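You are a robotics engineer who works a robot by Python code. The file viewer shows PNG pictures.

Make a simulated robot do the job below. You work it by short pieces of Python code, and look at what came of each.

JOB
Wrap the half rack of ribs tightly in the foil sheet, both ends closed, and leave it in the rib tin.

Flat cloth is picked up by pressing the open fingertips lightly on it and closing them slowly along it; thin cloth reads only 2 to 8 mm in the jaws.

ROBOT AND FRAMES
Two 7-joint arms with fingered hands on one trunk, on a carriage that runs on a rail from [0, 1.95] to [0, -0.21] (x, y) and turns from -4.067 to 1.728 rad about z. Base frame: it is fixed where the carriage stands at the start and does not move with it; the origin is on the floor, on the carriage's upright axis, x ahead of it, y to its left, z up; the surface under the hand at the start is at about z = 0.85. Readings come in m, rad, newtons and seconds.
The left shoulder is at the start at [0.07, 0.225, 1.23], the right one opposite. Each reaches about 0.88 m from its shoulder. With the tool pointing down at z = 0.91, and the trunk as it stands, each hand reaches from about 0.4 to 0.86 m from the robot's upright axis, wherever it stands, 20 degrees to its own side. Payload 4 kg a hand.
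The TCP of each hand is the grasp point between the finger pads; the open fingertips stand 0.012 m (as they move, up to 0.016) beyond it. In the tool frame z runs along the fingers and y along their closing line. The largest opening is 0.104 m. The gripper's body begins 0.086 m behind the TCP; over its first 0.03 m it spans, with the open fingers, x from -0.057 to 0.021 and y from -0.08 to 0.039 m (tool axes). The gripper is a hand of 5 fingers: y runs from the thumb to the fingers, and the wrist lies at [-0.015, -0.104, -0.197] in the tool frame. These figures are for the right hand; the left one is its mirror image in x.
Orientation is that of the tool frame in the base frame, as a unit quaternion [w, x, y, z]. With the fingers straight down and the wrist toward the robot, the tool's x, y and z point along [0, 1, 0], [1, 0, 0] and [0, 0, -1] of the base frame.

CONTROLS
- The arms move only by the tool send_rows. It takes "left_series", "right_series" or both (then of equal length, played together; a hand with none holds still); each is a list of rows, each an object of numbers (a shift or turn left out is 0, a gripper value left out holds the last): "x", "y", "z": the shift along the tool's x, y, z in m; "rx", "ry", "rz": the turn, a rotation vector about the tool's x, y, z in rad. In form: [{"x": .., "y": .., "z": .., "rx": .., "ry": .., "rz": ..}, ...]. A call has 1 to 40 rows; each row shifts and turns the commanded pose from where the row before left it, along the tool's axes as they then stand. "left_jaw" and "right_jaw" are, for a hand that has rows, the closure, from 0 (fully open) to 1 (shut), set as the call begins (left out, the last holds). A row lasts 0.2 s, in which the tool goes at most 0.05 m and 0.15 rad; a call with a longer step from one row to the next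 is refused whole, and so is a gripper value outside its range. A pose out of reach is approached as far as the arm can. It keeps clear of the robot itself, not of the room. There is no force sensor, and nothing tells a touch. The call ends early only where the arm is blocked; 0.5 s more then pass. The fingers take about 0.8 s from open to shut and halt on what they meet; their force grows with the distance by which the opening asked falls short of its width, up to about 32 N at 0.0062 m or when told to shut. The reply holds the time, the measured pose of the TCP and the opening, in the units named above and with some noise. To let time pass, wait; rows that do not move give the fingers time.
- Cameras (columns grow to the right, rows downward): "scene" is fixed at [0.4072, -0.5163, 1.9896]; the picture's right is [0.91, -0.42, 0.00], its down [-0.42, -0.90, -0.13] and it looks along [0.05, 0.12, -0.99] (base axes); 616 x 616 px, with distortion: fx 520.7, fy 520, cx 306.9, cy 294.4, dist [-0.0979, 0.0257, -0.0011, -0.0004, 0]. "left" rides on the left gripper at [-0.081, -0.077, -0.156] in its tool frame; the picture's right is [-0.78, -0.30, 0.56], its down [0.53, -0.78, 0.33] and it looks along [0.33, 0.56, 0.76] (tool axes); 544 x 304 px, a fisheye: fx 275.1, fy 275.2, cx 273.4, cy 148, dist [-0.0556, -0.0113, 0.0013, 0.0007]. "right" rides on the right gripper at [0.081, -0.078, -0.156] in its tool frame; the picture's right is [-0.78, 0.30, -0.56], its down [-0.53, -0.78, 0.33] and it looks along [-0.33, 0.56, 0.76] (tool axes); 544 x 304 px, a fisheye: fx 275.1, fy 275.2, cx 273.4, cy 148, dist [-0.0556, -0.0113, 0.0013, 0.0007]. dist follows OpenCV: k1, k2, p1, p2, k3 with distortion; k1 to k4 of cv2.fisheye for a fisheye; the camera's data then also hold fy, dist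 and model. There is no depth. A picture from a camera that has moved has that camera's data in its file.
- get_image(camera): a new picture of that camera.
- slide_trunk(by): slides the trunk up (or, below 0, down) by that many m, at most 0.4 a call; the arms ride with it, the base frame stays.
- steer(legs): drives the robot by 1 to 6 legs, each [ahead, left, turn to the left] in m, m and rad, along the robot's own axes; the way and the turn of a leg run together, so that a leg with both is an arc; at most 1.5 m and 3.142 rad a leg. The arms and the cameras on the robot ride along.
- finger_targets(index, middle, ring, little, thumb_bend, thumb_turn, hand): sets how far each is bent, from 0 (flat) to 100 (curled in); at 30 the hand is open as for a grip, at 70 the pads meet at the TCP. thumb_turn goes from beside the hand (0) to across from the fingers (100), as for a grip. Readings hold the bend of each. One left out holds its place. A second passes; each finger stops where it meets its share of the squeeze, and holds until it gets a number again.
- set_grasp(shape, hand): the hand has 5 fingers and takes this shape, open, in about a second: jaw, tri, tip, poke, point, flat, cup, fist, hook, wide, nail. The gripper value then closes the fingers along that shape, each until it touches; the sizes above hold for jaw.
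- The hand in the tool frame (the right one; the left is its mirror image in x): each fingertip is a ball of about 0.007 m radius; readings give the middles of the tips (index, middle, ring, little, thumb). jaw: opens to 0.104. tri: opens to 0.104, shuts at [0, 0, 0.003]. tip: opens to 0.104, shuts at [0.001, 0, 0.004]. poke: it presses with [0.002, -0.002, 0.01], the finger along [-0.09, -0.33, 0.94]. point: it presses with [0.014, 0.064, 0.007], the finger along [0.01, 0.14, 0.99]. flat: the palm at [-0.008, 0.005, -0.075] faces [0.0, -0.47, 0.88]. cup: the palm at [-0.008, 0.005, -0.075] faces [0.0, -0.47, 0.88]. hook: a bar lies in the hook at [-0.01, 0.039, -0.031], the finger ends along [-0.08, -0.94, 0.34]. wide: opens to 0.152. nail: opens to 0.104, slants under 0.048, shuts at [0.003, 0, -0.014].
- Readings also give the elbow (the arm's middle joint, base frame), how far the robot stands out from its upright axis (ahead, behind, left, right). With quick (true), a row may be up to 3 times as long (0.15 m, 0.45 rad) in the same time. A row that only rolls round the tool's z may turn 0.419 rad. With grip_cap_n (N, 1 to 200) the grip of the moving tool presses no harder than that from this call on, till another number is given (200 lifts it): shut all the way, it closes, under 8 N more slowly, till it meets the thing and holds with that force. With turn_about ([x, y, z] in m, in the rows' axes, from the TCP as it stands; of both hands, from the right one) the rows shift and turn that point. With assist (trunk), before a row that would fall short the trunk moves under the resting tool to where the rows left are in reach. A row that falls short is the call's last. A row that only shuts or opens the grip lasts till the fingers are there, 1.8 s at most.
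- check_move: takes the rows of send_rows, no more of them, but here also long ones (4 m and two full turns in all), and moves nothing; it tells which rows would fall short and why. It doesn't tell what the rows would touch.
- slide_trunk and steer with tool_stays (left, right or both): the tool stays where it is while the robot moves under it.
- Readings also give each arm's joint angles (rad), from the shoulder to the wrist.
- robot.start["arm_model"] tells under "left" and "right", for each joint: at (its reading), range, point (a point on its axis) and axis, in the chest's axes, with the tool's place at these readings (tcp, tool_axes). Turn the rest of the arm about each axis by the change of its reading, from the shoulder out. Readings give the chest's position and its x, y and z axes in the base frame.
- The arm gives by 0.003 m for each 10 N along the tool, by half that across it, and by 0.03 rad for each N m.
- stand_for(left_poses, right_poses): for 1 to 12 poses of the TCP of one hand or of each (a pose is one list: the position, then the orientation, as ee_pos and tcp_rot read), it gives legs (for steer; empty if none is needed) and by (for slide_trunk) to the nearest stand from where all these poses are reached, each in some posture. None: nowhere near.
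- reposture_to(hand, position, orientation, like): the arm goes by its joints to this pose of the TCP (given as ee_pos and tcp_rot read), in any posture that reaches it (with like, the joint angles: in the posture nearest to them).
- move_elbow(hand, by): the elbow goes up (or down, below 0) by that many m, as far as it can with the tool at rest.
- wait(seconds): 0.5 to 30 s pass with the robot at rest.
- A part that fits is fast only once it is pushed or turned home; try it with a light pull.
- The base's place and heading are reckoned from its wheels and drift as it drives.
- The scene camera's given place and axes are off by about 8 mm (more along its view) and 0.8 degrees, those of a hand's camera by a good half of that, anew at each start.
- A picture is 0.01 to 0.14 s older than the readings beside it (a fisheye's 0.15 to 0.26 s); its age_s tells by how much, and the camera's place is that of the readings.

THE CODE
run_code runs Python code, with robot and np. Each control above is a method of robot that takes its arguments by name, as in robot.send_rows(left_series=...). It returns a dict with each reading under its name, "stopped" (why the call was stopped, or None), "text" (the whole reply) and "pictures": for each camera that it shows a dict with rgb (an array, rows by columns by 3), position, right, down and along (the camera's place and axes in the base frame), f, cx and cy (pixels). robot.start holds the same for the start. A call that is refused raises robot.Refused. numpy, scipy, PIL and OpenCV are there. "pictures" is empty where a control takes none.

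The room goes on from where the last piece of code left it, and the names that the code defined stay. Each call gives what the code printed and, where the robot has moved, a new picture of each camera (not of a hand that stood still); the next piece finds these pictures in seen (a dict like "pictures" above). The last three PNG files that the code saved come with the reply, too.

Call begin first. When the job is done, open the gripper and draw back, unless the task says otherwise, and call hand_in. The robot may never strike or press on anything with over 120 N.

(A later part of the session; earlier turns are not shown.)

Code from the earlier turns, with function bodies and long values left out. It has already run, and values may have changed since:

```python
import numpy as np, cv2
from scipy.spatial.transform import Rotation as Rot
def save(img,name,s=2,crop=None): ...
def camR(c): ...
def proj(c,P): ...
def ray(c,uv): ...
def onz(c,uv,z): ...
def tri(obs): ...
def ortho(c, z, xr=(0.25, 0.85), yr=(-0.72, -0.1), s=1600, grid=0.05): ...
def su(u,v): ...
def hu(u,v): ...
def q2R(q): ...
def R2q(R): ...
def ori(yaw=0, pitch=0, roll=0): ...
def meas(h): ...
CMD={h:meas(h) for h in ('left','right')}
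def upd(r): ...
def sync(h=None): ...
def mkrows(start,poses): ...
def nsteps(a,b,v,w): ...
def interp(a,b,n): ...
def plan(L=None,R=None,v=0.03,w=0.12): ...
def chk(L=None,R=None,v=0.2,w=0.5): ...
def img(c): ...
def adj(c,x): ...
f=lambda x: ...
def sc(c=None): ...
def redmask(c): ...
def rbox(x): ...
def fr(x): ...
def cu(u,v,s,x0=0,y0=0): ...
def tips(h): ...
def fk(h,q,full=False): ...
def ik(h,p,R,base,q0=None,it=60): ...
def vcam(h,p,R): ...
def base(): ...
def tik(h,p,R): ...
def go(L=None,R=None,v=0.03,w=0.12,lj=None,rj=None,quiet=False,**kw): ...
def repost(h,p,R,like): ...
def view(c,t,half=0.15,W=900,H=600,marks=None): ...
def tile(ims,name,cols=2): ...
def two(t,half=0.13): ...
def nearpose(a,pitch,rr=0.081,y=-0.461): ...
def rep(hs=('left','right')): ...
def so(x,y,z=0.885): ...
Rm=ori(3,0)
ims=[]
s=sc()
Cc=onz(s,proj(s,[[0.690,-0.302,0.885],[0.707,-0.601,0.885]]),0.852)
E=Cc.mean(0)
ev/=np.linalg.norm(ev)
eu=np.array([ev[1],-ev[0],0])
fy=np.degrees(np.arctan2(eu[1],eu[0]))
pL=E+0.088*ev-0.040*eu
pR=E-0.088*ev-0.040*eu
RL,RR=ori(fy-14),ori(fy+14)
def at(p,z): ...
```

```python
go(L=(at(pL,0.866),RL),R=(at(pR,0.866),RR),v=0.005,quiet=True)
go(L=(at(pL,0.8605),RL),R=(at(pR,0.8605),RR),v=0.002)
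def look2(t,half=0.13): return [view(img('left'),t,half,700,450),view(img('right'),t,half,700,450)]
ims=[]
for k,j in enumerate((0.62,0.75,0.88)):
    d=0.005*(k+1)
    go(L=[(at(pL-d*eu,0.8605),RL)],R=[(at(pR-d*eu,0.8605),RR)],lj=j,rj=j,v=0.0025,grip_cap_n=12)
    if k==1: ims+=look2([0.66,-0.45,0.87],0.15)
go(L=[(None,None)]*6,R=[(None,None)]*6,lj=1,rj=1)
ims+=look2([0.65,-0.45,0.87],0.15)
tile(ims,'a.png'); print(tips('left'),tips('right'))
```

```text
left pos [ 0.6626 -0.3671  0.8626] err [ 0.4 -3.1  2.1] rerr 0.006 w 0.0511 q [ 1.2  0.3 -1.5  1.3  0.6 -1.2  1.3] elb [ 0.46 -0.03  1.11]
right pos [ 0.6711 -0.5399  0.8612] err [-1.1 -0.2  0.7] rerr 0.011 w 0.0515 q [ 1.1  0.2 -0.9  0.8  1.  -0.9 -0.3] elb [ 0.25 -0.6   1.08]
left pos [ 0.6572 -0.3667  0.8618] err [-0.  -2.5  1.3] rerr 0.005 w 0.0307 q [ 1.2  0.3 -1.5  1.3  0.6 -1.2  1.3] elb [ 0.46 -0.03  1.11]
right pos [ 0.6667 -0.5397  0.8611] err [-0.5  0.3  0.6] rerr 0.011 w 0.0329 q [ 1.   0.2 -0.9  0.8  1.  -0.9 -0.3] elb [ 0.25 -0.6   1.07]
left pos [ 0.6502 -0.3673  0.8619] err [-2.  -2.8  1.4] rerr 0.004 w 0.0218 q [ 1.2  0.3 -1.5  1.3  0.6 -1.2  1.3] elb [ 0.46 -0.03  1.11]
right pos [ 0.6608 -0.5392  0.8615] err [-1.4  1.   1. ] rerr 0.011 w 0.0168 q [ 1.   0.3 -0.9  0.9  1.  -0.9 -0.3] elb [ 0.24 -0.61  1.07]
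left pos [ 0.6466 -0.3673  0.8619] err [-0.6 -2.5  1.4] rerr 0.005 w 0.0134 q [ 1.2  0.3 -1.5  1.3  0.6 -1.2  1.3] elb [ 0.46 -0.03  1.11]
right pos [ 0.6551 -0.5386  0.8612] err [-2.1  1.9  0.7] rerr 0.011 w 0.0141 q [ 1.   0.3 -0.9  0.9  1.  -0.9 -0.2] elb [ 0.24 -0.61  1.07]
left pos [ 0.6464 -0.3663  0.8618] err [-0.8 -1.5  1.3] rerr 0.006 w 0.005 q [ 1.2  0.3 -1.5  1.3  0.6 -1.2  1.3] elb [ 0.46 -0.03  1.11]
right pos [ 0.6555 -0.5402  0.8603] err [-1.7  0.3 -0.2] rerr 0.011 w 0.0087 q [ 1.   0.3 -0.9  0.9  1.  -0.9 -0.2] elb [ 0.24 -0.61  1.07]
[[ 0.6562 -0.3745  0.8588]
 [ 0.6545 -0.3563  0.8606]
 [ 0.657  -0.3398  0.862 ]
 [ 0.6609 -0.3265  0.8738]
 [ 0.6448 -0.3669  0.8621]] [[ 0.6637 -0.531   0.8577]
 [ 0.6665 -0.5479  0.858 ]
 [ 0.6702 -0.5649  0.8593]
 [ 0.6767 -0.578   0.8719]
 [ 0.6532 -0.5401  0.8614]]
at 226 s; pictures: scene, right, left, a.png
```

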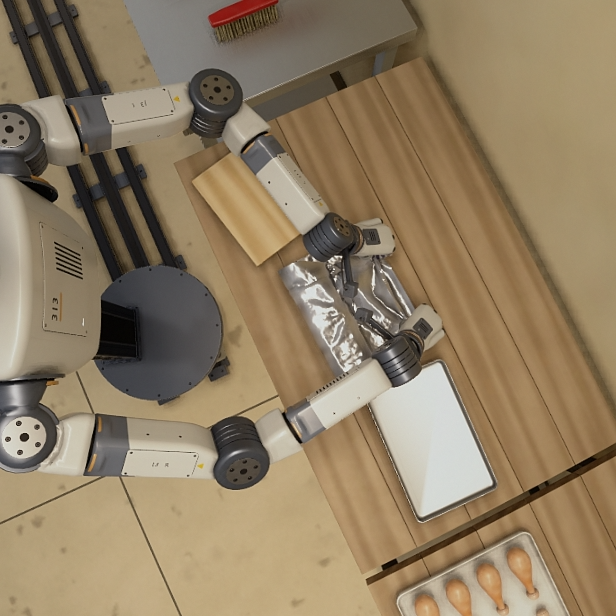

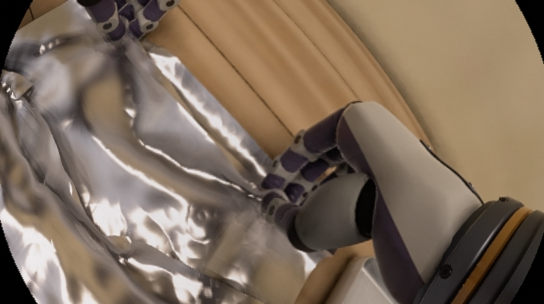

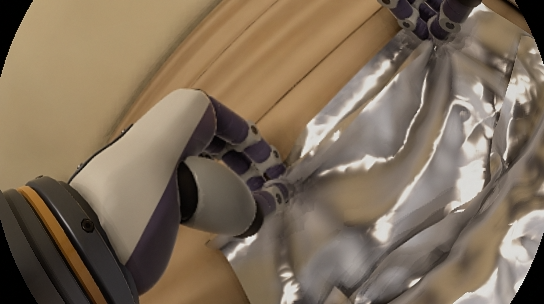

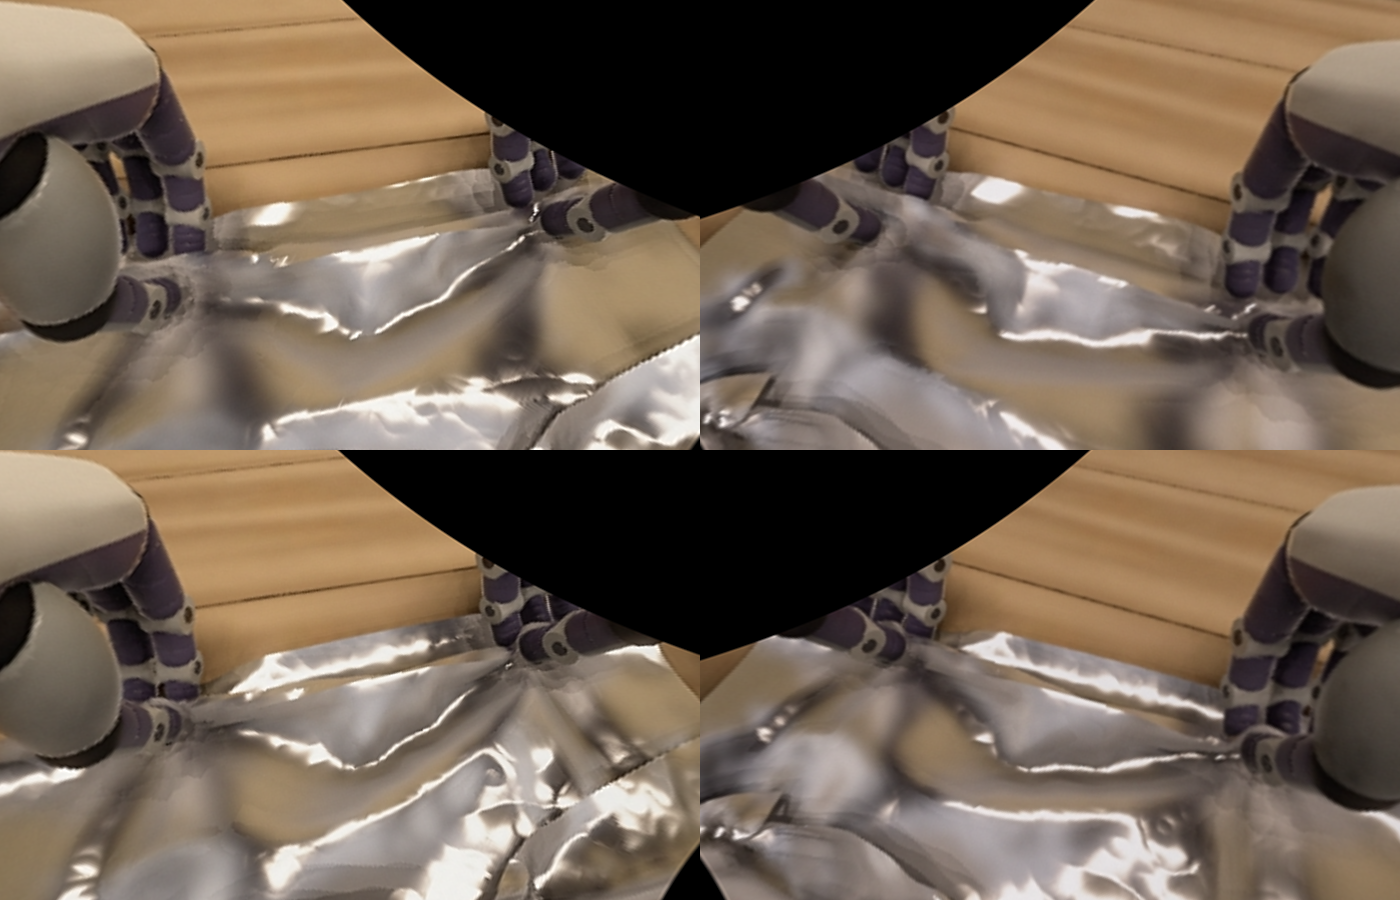

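```python
pL2=CMD['left'][0].copy(); pR2=CMD['right'][0].copy()
go(L=(at(pL2,0.885),RL),R=(at(pR2,0.885),RR),v=0.005)
ims=look2([0.64,-0.45,0.88],0.17); tile(ims,'a.png'); save(ortho(sc(),0.885,(0.35,0.75),(-0.7,-0.25),2000),'b.png',1)
```

```text
left pos [ 0.6472 -0.367   0.8852] err [-0.  -2.2  0.2] rerr 0.005 w 0.0049 q [ 1.2  0.3 -1.5  1.4  0.6 -1.3  1.3] elb [ 0.46 -0.03  1.12]
right pos [ 0.6558 -0.5389  0.8844] err [-1.4  1.6 -0.6] rerr 0.009 w 0.0086 q [ 1.1  0.3 -0.9  1.   1.  -1.  -0.2] elb [ 0.24 -0.62  1.08]
at 228 s; pictures: scene, right, left, a.png, b.png
```

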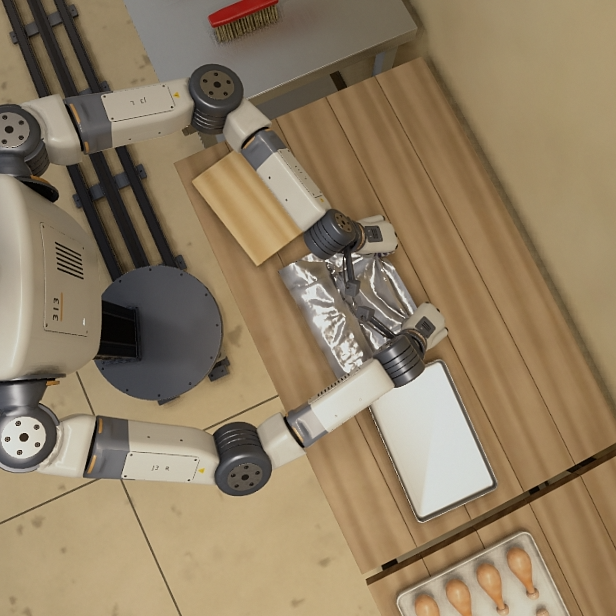

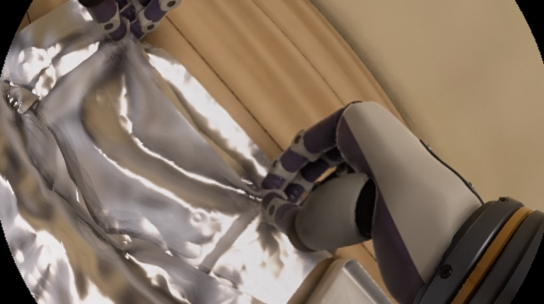

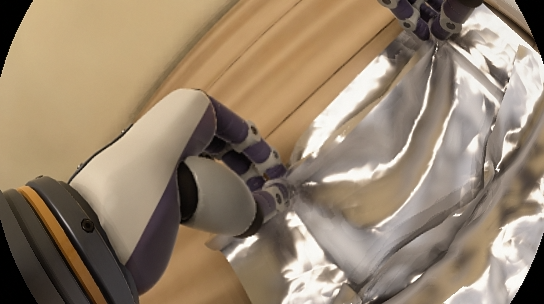

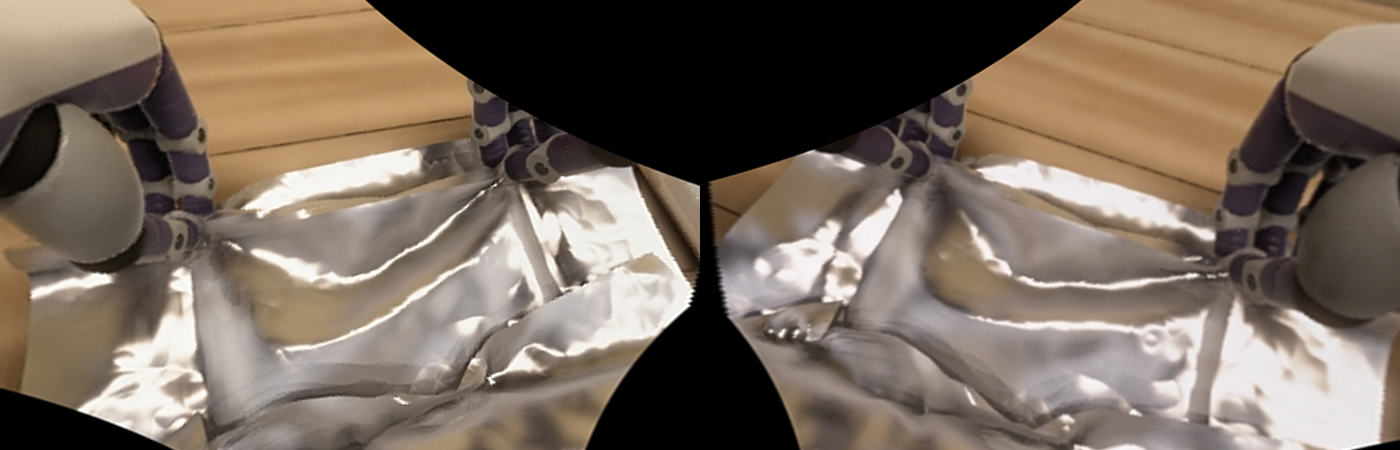

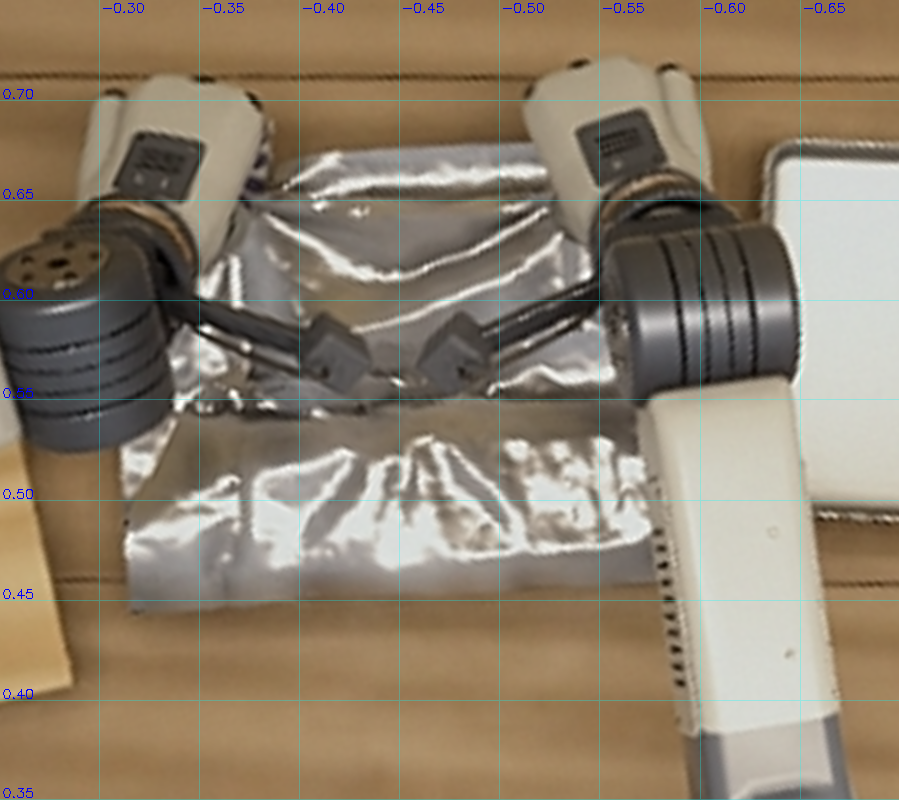

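```python
mid=(pL2+pR2)/2; O=np.array([mid[0],mid[1],0])-0.112*eu
offL=pL2-mid; offR=pR2-mid; offL[2]=offR[2]=0
def farpose(a,pitch,extra=0.0):
    Q=Rot.from_rotvec(-ev*np.radians(pitch)).as_matrix()
    ar=np.radians(a)
    if a<=90: u,z=(0.113+extra)*np.cos(ar),0.853+(0.113+extra)*np.sin(ar)
    else:
        t=min(1,(a-90)/60); rr=0.113-0.036-0.004*t+extra
        u,z=-0.008*t+rr*np.cos(ar),0.889+rr*np.sin(ar)
    p=O+u*eu+[0,0,z]-0.010*(Q@[0,0,-1])
    return (p+offL,Q@RL),(p+offR,Q@RR)
print((Rot.from_rotvec(-ev*0.5).as_matrix()@RL)[:,2])
def seq(l): 
    ps=[farpose(*x) for x in l]; return dict(L=[p[0] for p in ps],R=[p[1] for p in ps])
chk(**seq([(30,0),(60,0),(90,8),(120,22),(150,33),(178,40)]))
go(**seq([(20,0),(30,0),(40,0),(50,0)]),v=0.009)
ims=look2([0.58,-0.45,0.90],0.17)
go(**seq([(60,0),(70,2),(80,5),(90,8)]),v=0.009)
ims+=look2([0.54,-0.45,0.92],0.17); tile(ims,'a.png')
```

```text
[ 0.4787  0.0272 -0.8776]
every row is in reach
left fingertips at the last pose, as now bent (base frame): [[0.458, -0.385, 0.903], [0.455, -0.368, 0.904], [0.455, -0.352, 0.907], [0.451, -0.338, 0.92], [0.446, -0.378, 0.898]]
right fingertips at the last pose, as now bent (base frame): [[0.464, -0.544, 0.901], [0.466, -0.561, 0.903], [0.469, -0.577, 0.907], [0.466, -0.592, 0.919], [0.455, -0.552, 0.896]]
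left pos [ 0.6073 -0.3687  0.9499] err [-0.6 -1.7  0.3] rerr 0.005 w 0.0049 q [ 1.3  0.4 -1.4  1.6  0.7 -1.4  1.4] elb [ 0.47 -0.02  1.14]
right pos [ 0.6166 -0.5427  0.9475] err [-1.3  0.1 -2.1] rerr 0.009 w 0.0086 q [ 1.1  0.4 -0.9  1.3  1.  -1.1 -0. ] elb [ 0.21 -0.66  1.09]
left pos [ 0.5319 -0.3744  0.9761] err [-2.1 -3.1  0.2] rerr 0.004 w 0.0049 q [ 1.3  0.4 -1.5  1.9  0.6 -1.7  1.6] elb [ 0.47 -0.03  1.15]
right pos [ 0.542  -0.5472  0.975 ] err [-2.  -0.2 -0.9] rerr 0.008 w 0.0086 q [ 0.9  0.7 -0.8  1.7  1.  -1.1  0.1] elb [ 0.13 -0.71  1.07]
at 234 s; pictures: scene, right, left, a.png
```

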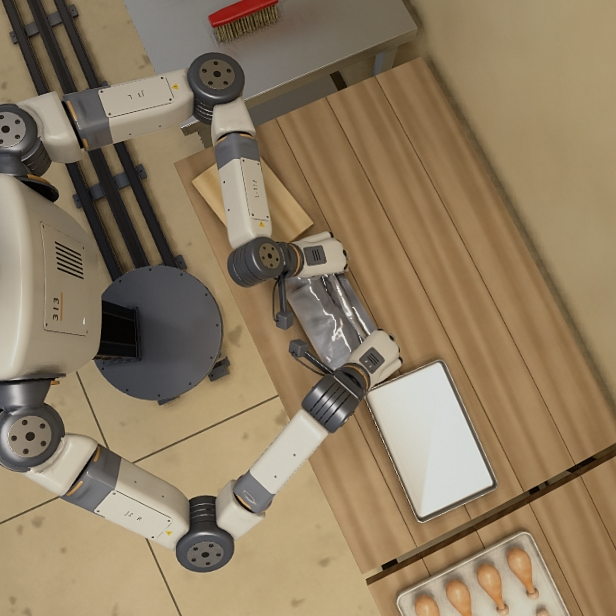

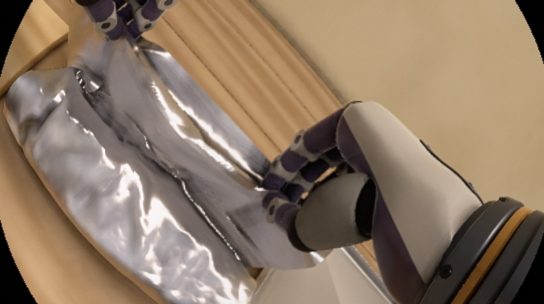

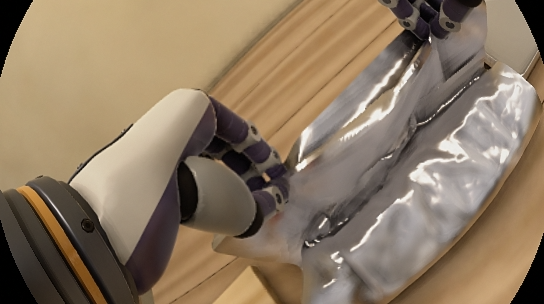

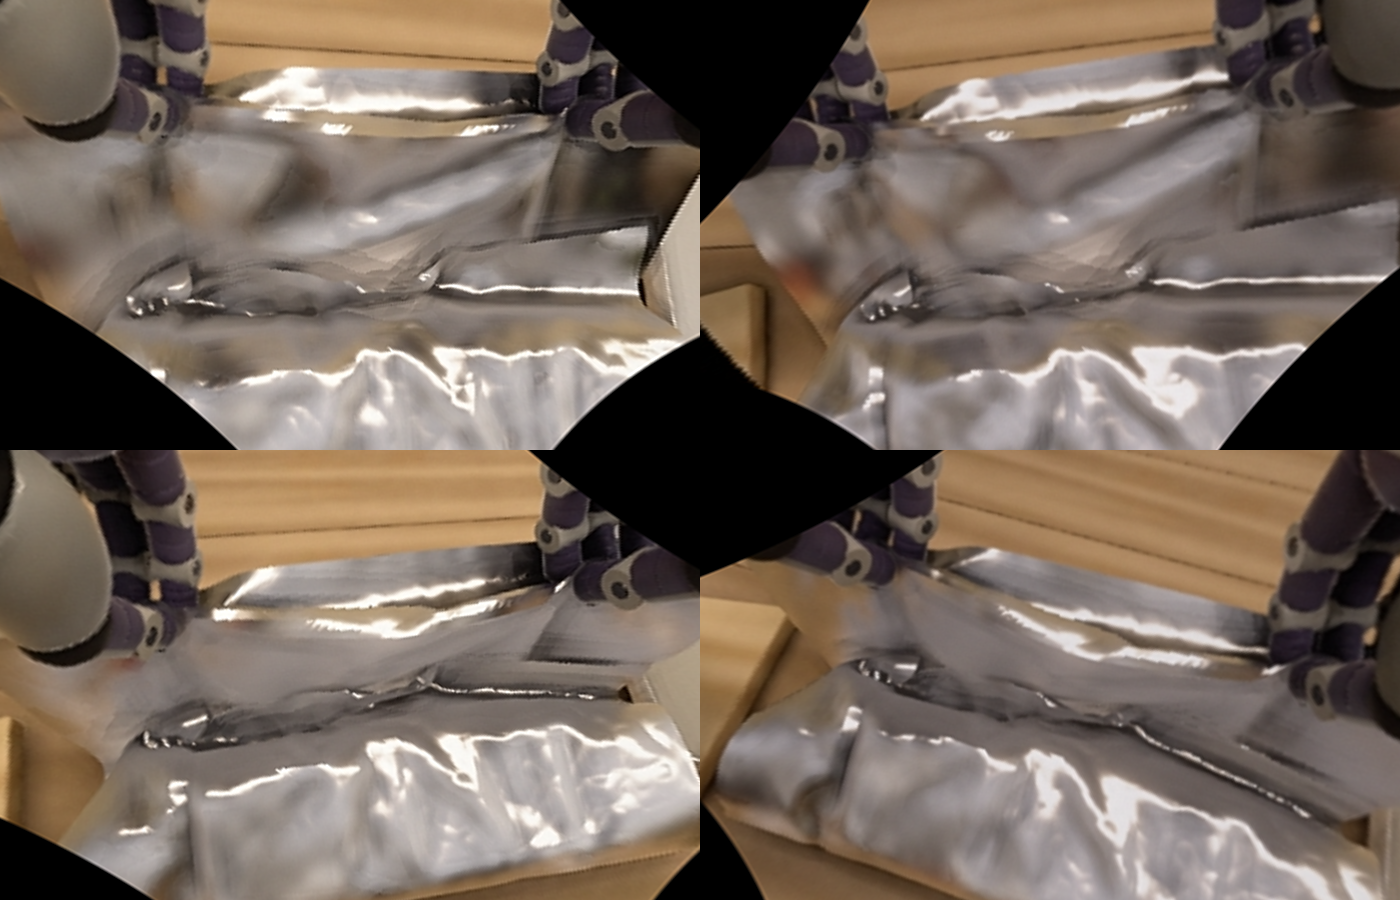

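```python
go(**seq([(102,13),(114,18),(126,23),(138,28)]),v=0.008,w=0.06)
ims=look2([0.50,-0.45,0.91],0.17)
go(**seq([(150,32),(160,35),(168,36)]),v=0.007,w=0.06)
ims+=look2([0.48,-0.45,0.89],0.17); tile(ims,'a.png'); save(ortho(sc(),0.885,(0.35,0.75),(-0.7,-0.25),2000),'b.png',1)
```

```text
left pos [ 0.4688 -0.3778  0.9484] err [-0.8 -2.9  1.2] rerr 0.006 w 0.0049 q [ 1.3  0.2 -1.8  2.   0.1 -2.   1.8] elb [ 0.46 -0.07  1.12]
right pos [ 0.4764 -0.5507  0.9451] err [-3.2 -0.1 -2.1] rerr 0.006 w 0.0086 q [ 0.5  0.9 -0.7  2.   0.6 -0.6  0.3] elb [ 0.01 -0.73  1.05]
left pos [ 0.4495 -0.3781  0.9135] err [-0.8 -2.1  1.2] rerr 0.002 w 0.0049 q [ 1.4 -0.  -2.2  1.9  0.3 -2.   2.2] elb [ 0.45 -0.15  1.17]
right pos [ 0.4581 -0.5519  0.9108] err [-2.2 -0.2 -1.5] rerr 0.007 w 0.0086 q [ 0.2  0.9 -0.6  2.   0.4 -0.4  0.3] elb [-0.04 -0.71  1.03]
at 238 s; pictures: scene, right, left, a.png, b.png
```

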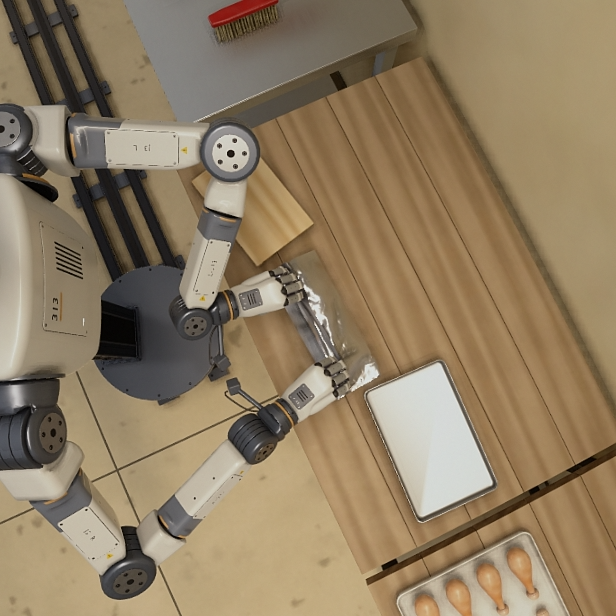

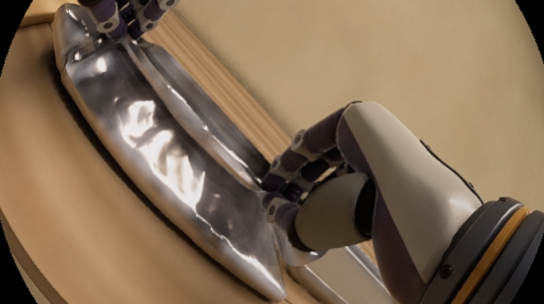

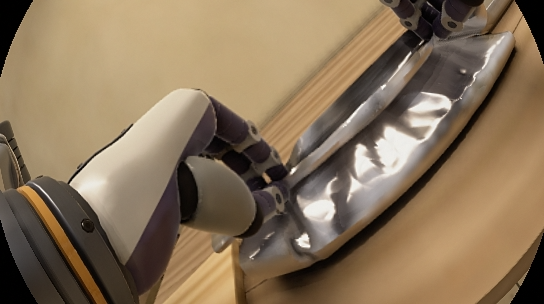

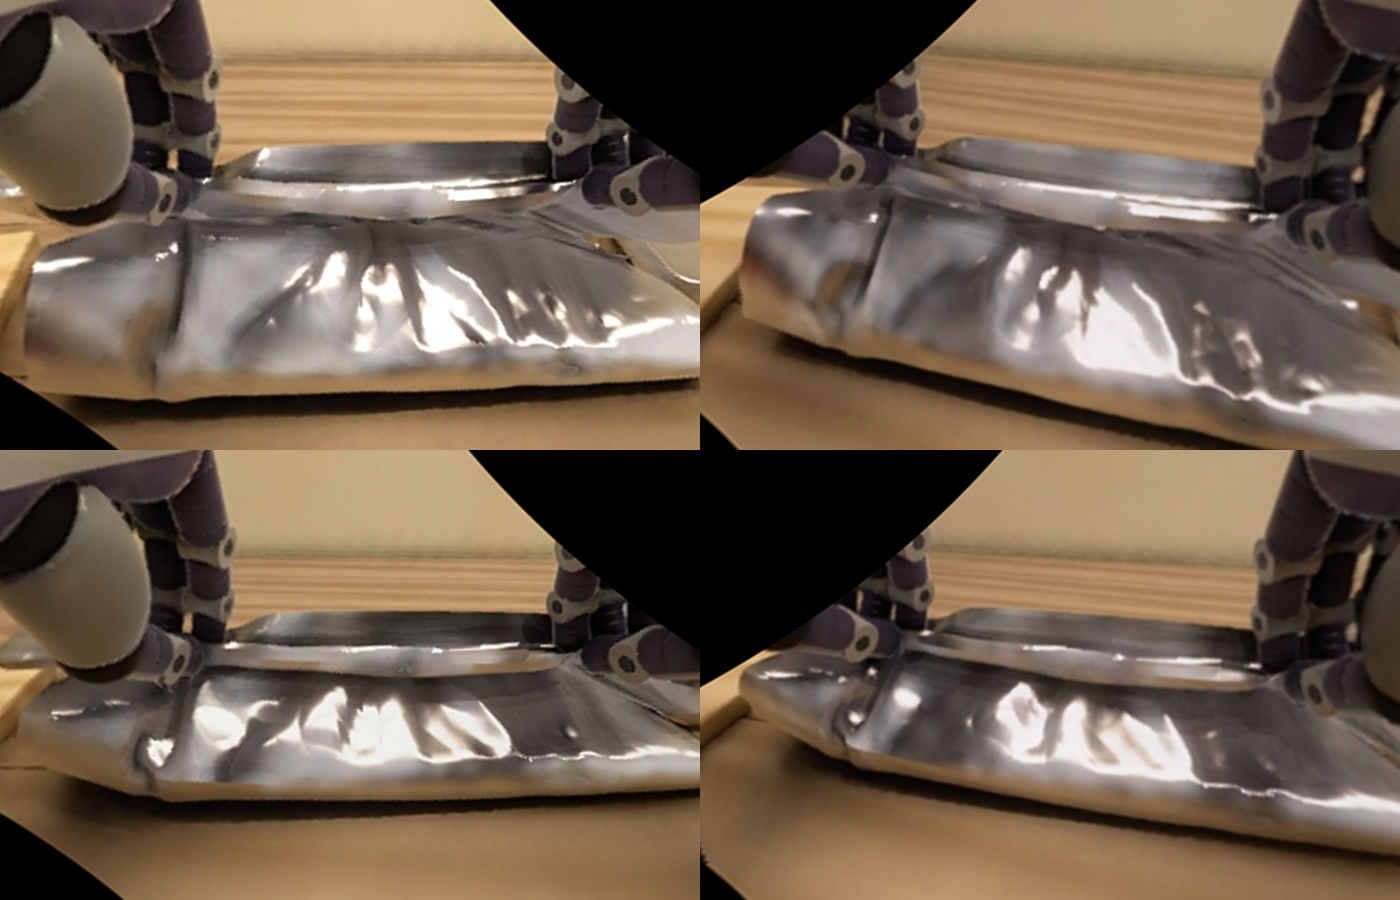

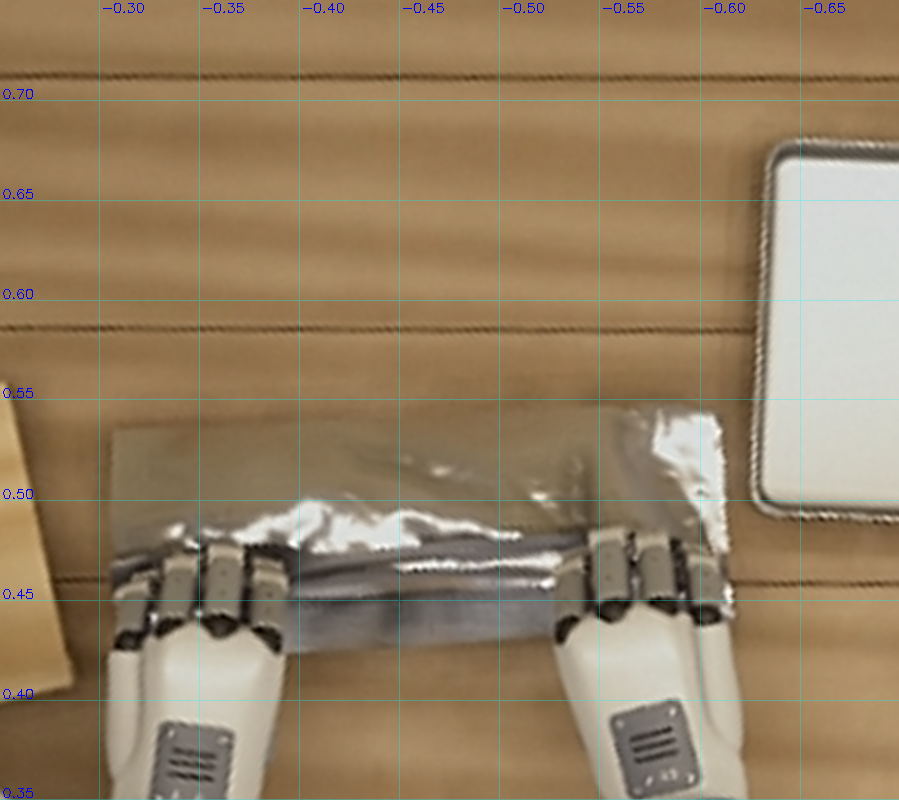

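```python
cl=img('left');cr=img('right'); print(cl['position'],cr['position'])
tile([ortho(cl,0.853,(0.35,0.65),(-0.65,-0.25),1800),ortho(cr,0.853,(0.35,0.65),(-0.65,-0.25),1800),ortho(cl,0.885,(0.35,0.65),(-0.65,-0.25),1800),ortho(cr,0.885,(0.35,0.65),(-0.65,-0.25),1800)],'a.png')
save(cl,'l.png',2.5); save(cr,'r.png',2.5)
```

```text
[ 0.2844 -0.4481  0.9817] [ 0.2857 -0.5024  0.9818]
at 238 s; pictures: a.png, l.png, r.png
```

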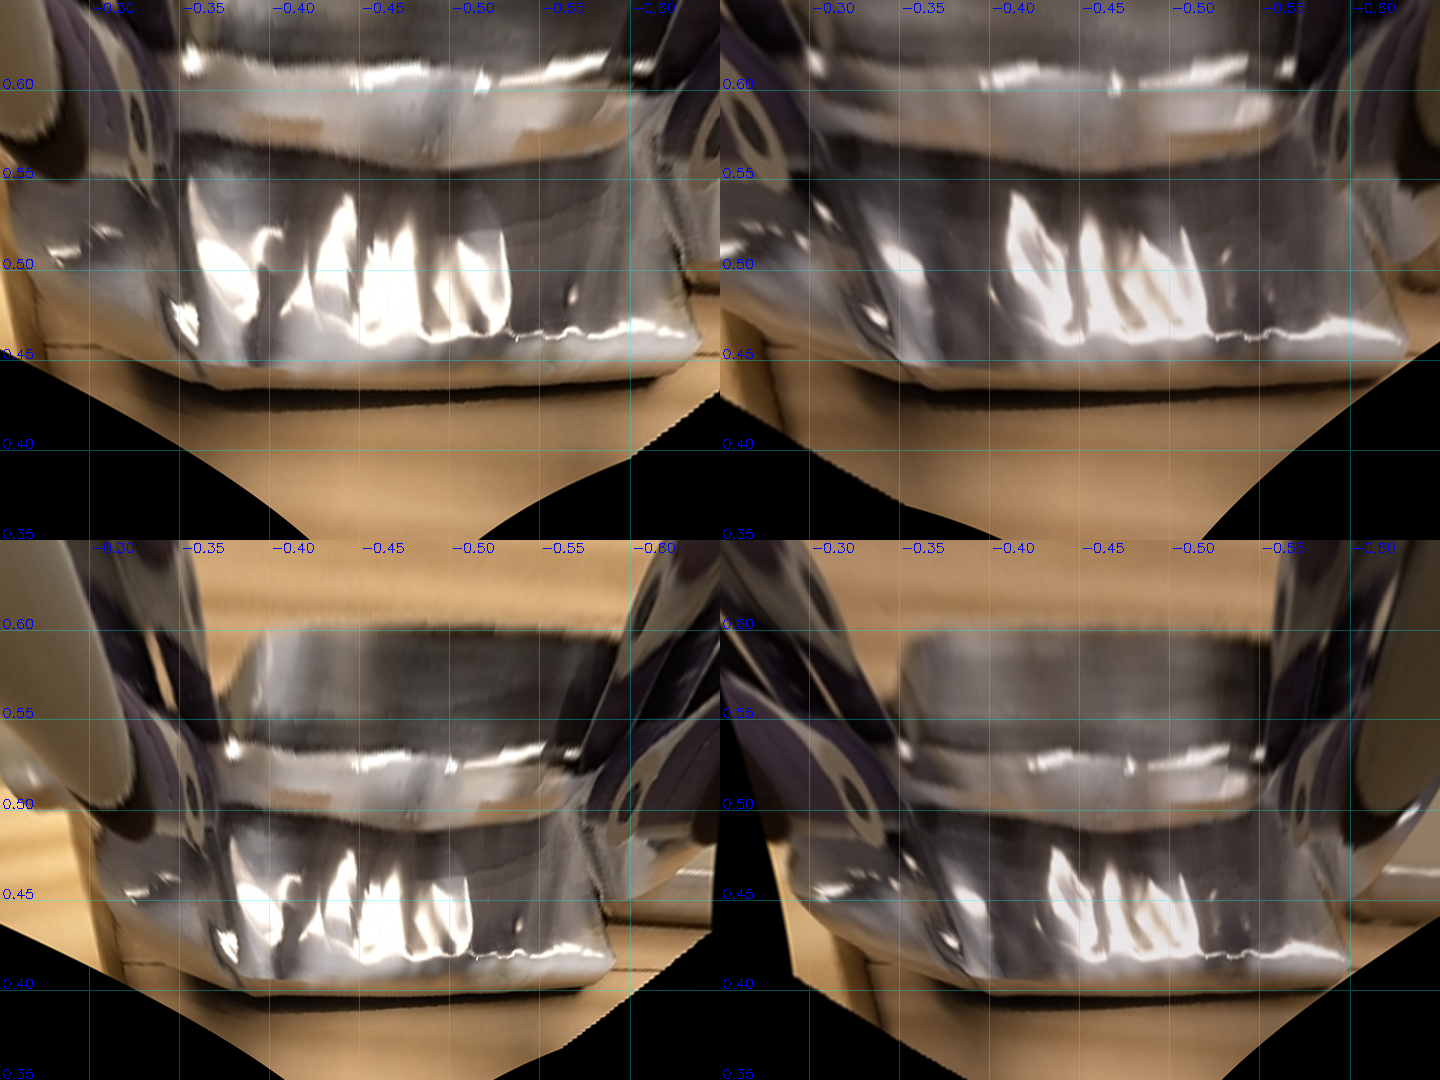

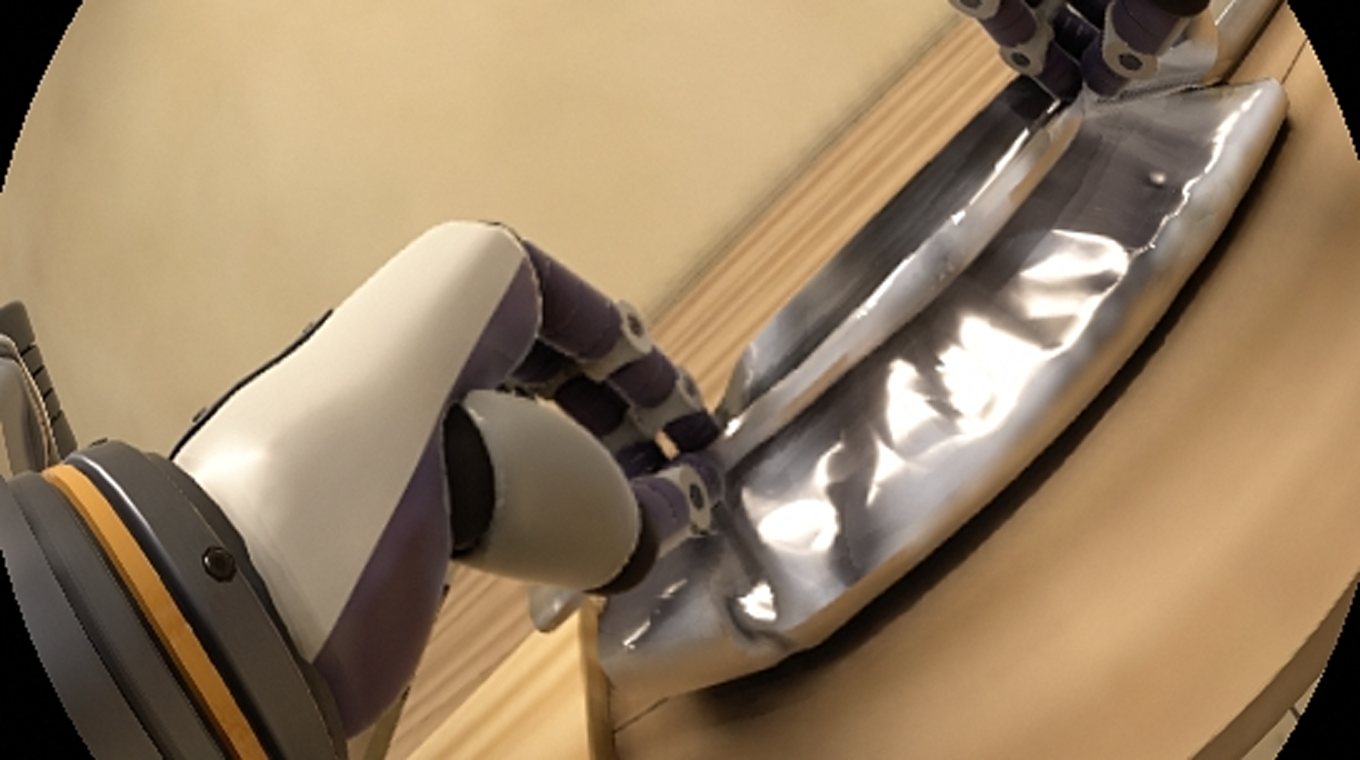

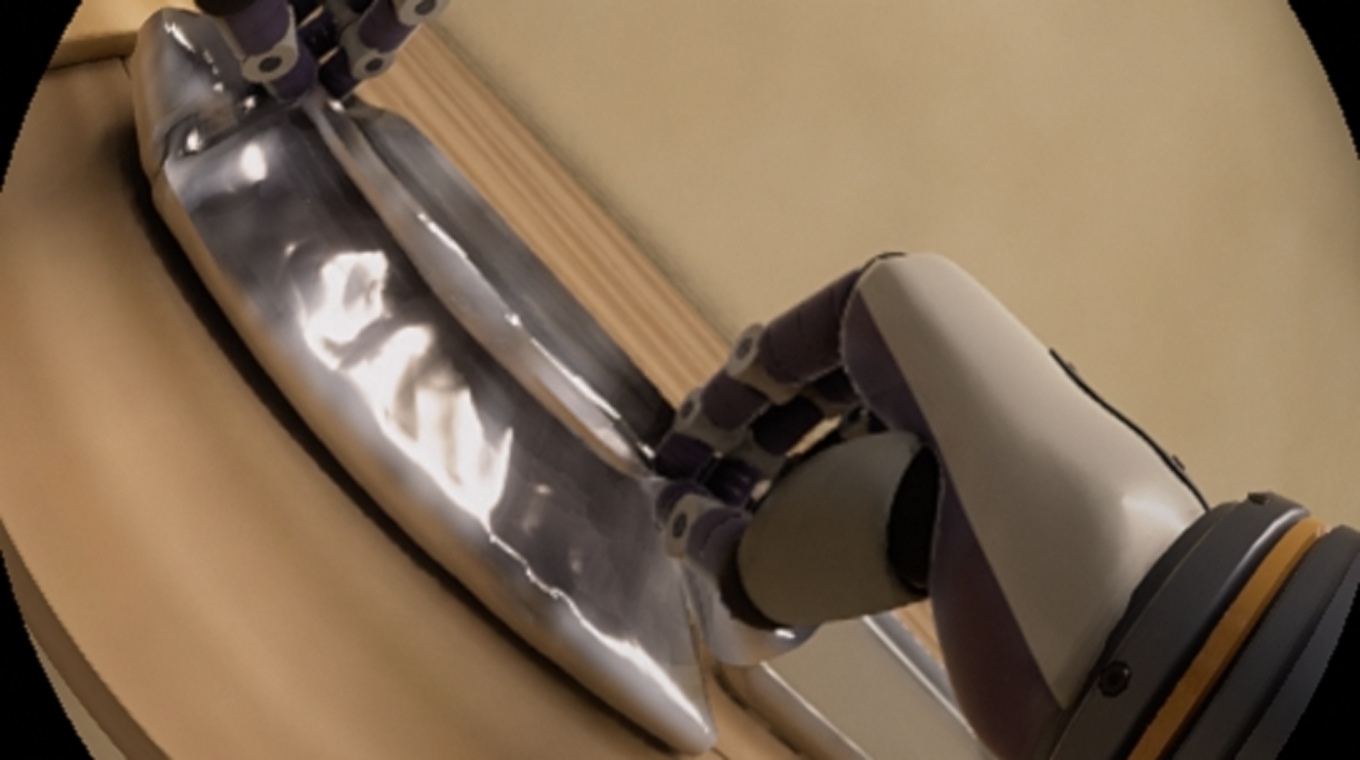

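```python
go(L=[(None,None)]*2,lj=0.78)
p,R=CMD['left']
wp=[(p+[-0.022,0.0,0.022],Rot.from_rotvec(ev*0.12).as_matrix()@R),([0.43,-0.35,0.99],ori(-30,15)),([0.50,-0.26,1.0],ori(-65,15)),([0.56,-0.17,0.935],ori(-92,45))]
chk(L=wp,v=0.03,w=0.12)
go(L=wp[:1],v=0.008,w=0.05)
go(L=wp[1:],v=0.025,w=0.1)
save(view(img('left'),[0.49,-0.36,0.88],0.11),'a.png',1); save(ortho(sc(),0.885,(0.35,0.75),(-0.7,-0.25),2000),'b.png',1)
```

```text
left pos [ 0.4496 -0.3778  0.9135] err [-0.7 -1.8  1.2] rerr 0.002 w 0.0226 q [ 1.4 -0.  -2.2  1.9  0.3 -2.   2.2] elb [ 0.45 -0.15  1.17]
every row is in reach
left fingertips at the last pose, as now bent (base frame): [[0.553, -0.188, 0.945], [0.57, -0.188, 0.945], [0.587, -0.186, 0.948], [0.602, -0.18, 0.958], [0.56, -0.161, 0.919]]
left pos [ 0.4269 -0.3781  0.9341] err [-1.4 -2.1 -0.2] rerr 0.004 w 0.0226 q [ 1.4  0.  -2.1  2.   0.4 -2.   2.2] elb [ 0.45 -0.14  1.18]
left pos [ 0.5588 -0.1719  0.9349] err [-1.2 -1.9 -0.1] rerr 0.010 w 0.0228 q [ 1.5  1.1 -2.2  1.5  0.4  0.9  0.8] elb [0.4  0.21 1.2 ]
at 245 s; pictures: scene, left, a.png, b.png
```

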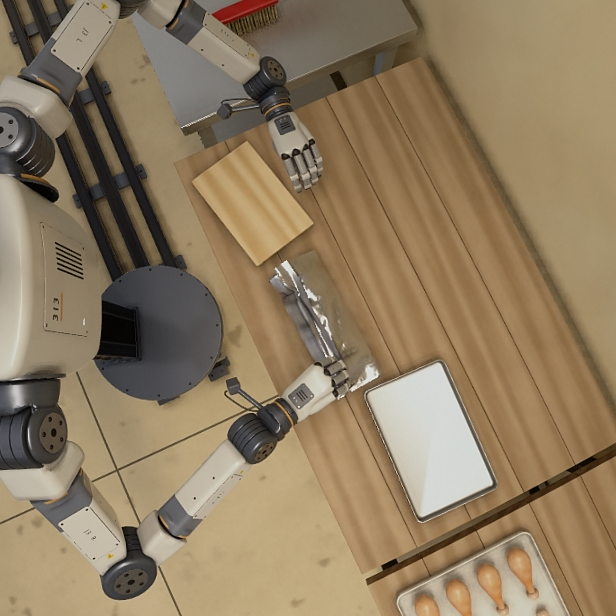

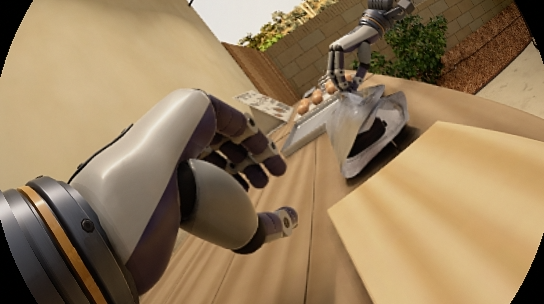

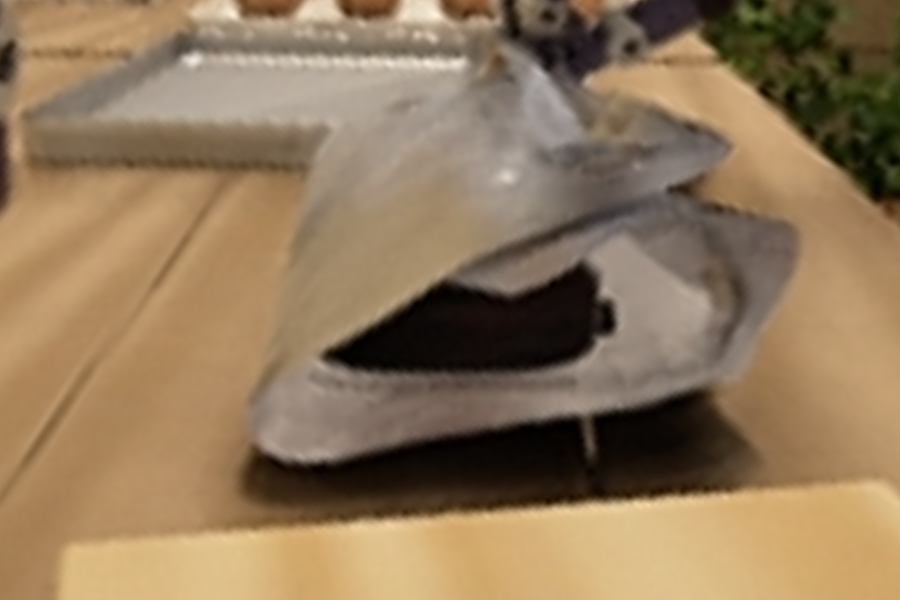

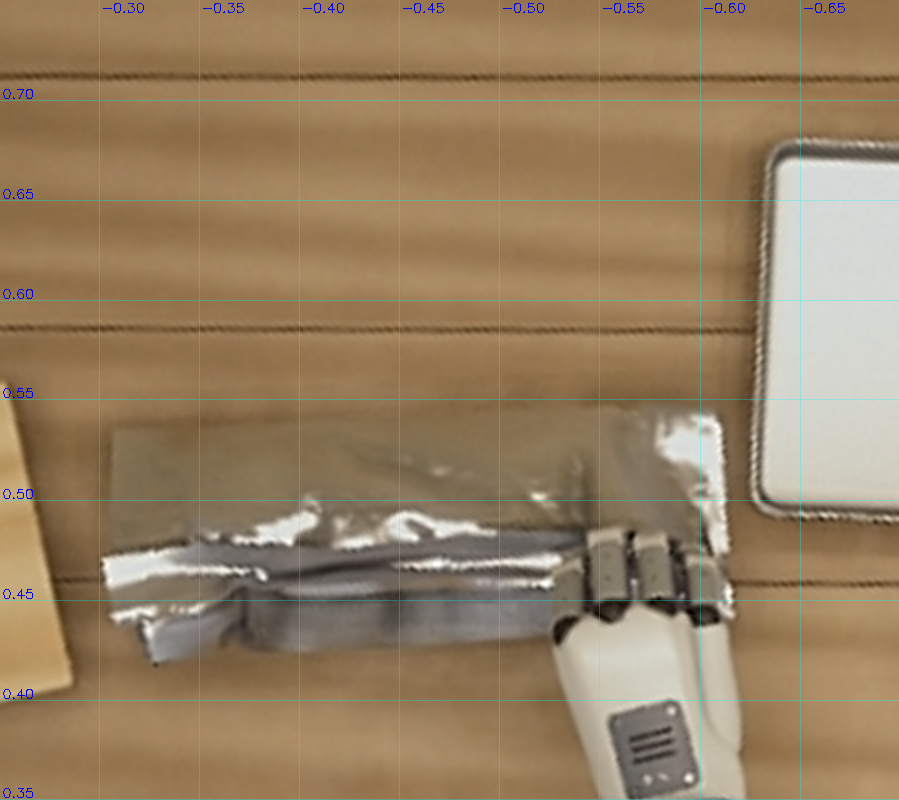

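```python
def ony(c,uv,y):
    v=ray(c,uv); t=(y-c['position'][1])/v[:,1]; return c['position']+v*t[:,None]
def gam(v,g=0.5):
    v=dict(v); v['rgb']=(255*(v['rgb']/255.)**g).astype(np.uint8); return v
vl=view(img('left'),[0.49,-0.36,0.88],0.11); print(vl['position'])
print(ony(vl,[[605,315],[590,262],[325,358],[590,360],[720,330],[625,235]],-0.375))
print(ony(vl,[[250,420],[300,463],[720,385],[797,235],[680,195],[732,147],[515,295],[445,280]],-0.31))
c=img('left'); acc=np.mean([img('left')['rgb'].astype(float) for _ in range(6)],0); c['rgb']=acc.astype(np.uint8)
save(gam(view(c,[0.48,-0.36,0.88],0.08),0.55),'a.png',1)
```

```text
[ 0.4831 -0.0038  0.9869]
[[ 0.4508 -0.375   0.8717]
 [ 0.455  -0.375   0.8857]
 [ 0.5226 -0.375   0.8597]
 [ 0.4543 -0.375   0.8596]
 [ 0.4213 -0.375   0.8679]
 [ 0.4464 -0.375   0.8928]]
[[ 0.5322 -0.31    0.8677]
 [ 0.5217 -0.31    0.8578]
 [ 0.4315 -0.31    0.8764]
 [ 0.4174 -0.31    0.9094]
 [ 0.4418 -0.31    0.9178]
 [ 0.4317 -0.31    0.9278]
 [ 0.4754 -0.31    0.8962]
 [ 0.4901 -0.31    0.8994]]
at 245 s; pictures: a.png
```

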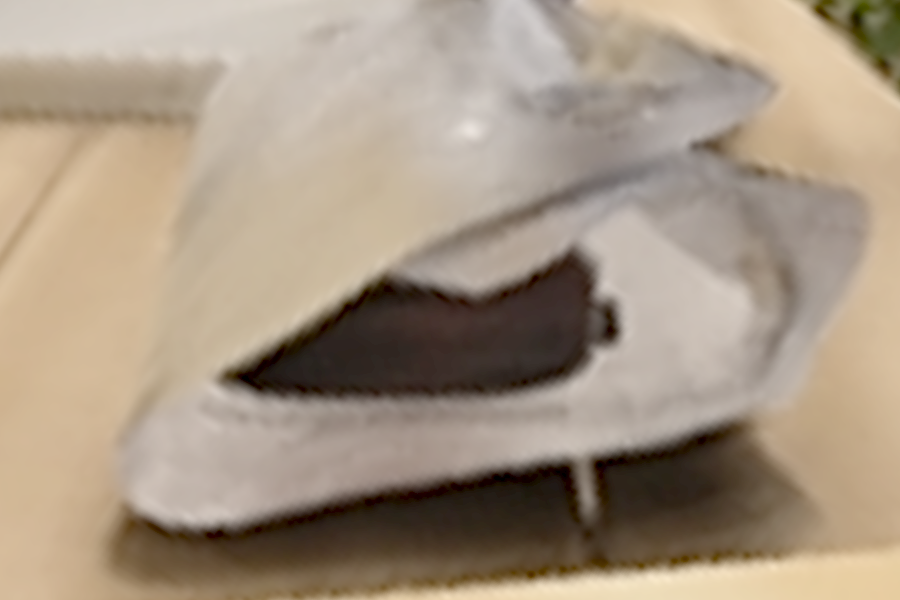

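```python
go(L=([0.56,-0.17,1.03],ori(-88,35)),v=0.02)
e,q,el=ik('left',[0.54,-0.22,1.06],ori(-55,10),base(),[1.3,0.8,-1.3,2.0,0.9,-1.0,0.7]); print(e,q,el)
repost('left',[0.54,-0.22,1.06],ori(-55,10),q)
pp,RR_=farpose(168,36)[0]
Rp=Rot.from_euler('z',-8,degrees=True).as_matrix()@Rot.from_rotvec(ev*0.10).as_matrix()@RR_
wp=[([0.44,-0.35,0.99],ori(-30,15)),(pp+[-0.022,0,0.025],Rp)]
chk(L=wp+[(pp,Rp)],v=0.03,w=0.12)
go(L=wp,lj=0.7,v=0.02,w=0.1)
tile(look2([0.46,-0.39,0.91],0.09),'a.png')
```

```text
left pos [ 0.5589 -0.1705  1.031 ] err [-1.1 -0.5  1. ] rerr 0.004 w 0.0228 q [ 1.8  1.2 -2.2  1.8 -0.   0.6  1.3] elb [0.36 0.24 1.25]
1.6593655214934087e-06 [ 1.324   1.1024 -1.2634  2.1677  1.1597 -0.9606  0.5086] [0.3921 0.2081 1.1944]
left pos [ 0.5393 -0.2196  1.0597] err [-0.7  0.4 -0.3] rerr 0.002 w 0.0228 q [ 1.3  1.1 -1.2  2.2  1.2 -1.   0.5] elb [0.39 0.21 1.19]
[1.292, 1.103, -1.223, 2.171, 1.157, -0.976, 0.501] [0.3887, 0.2072, 1.1889]
every row is in reach
left fingertips at the last pose, as now bent (base frame): [[0.466, -0.388, 0.918], [0.47, -0.371, 0.919], [0.474, -0.356, 0.925], [0.474, -0.341, 0.938], [0.436, -0.37, 0.901]]
left pos [ 0.428  -0.3748  0.9374] err [-0.3  1.2  0.1] rerr 0.002 w 0.0304 q [ 1.   0.2 -1.7  2.1 -0.2 -2.   1.5] elb [ 0.43 -0.05  1.05]
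at 253 s; pictures: scene, left, a.png
```

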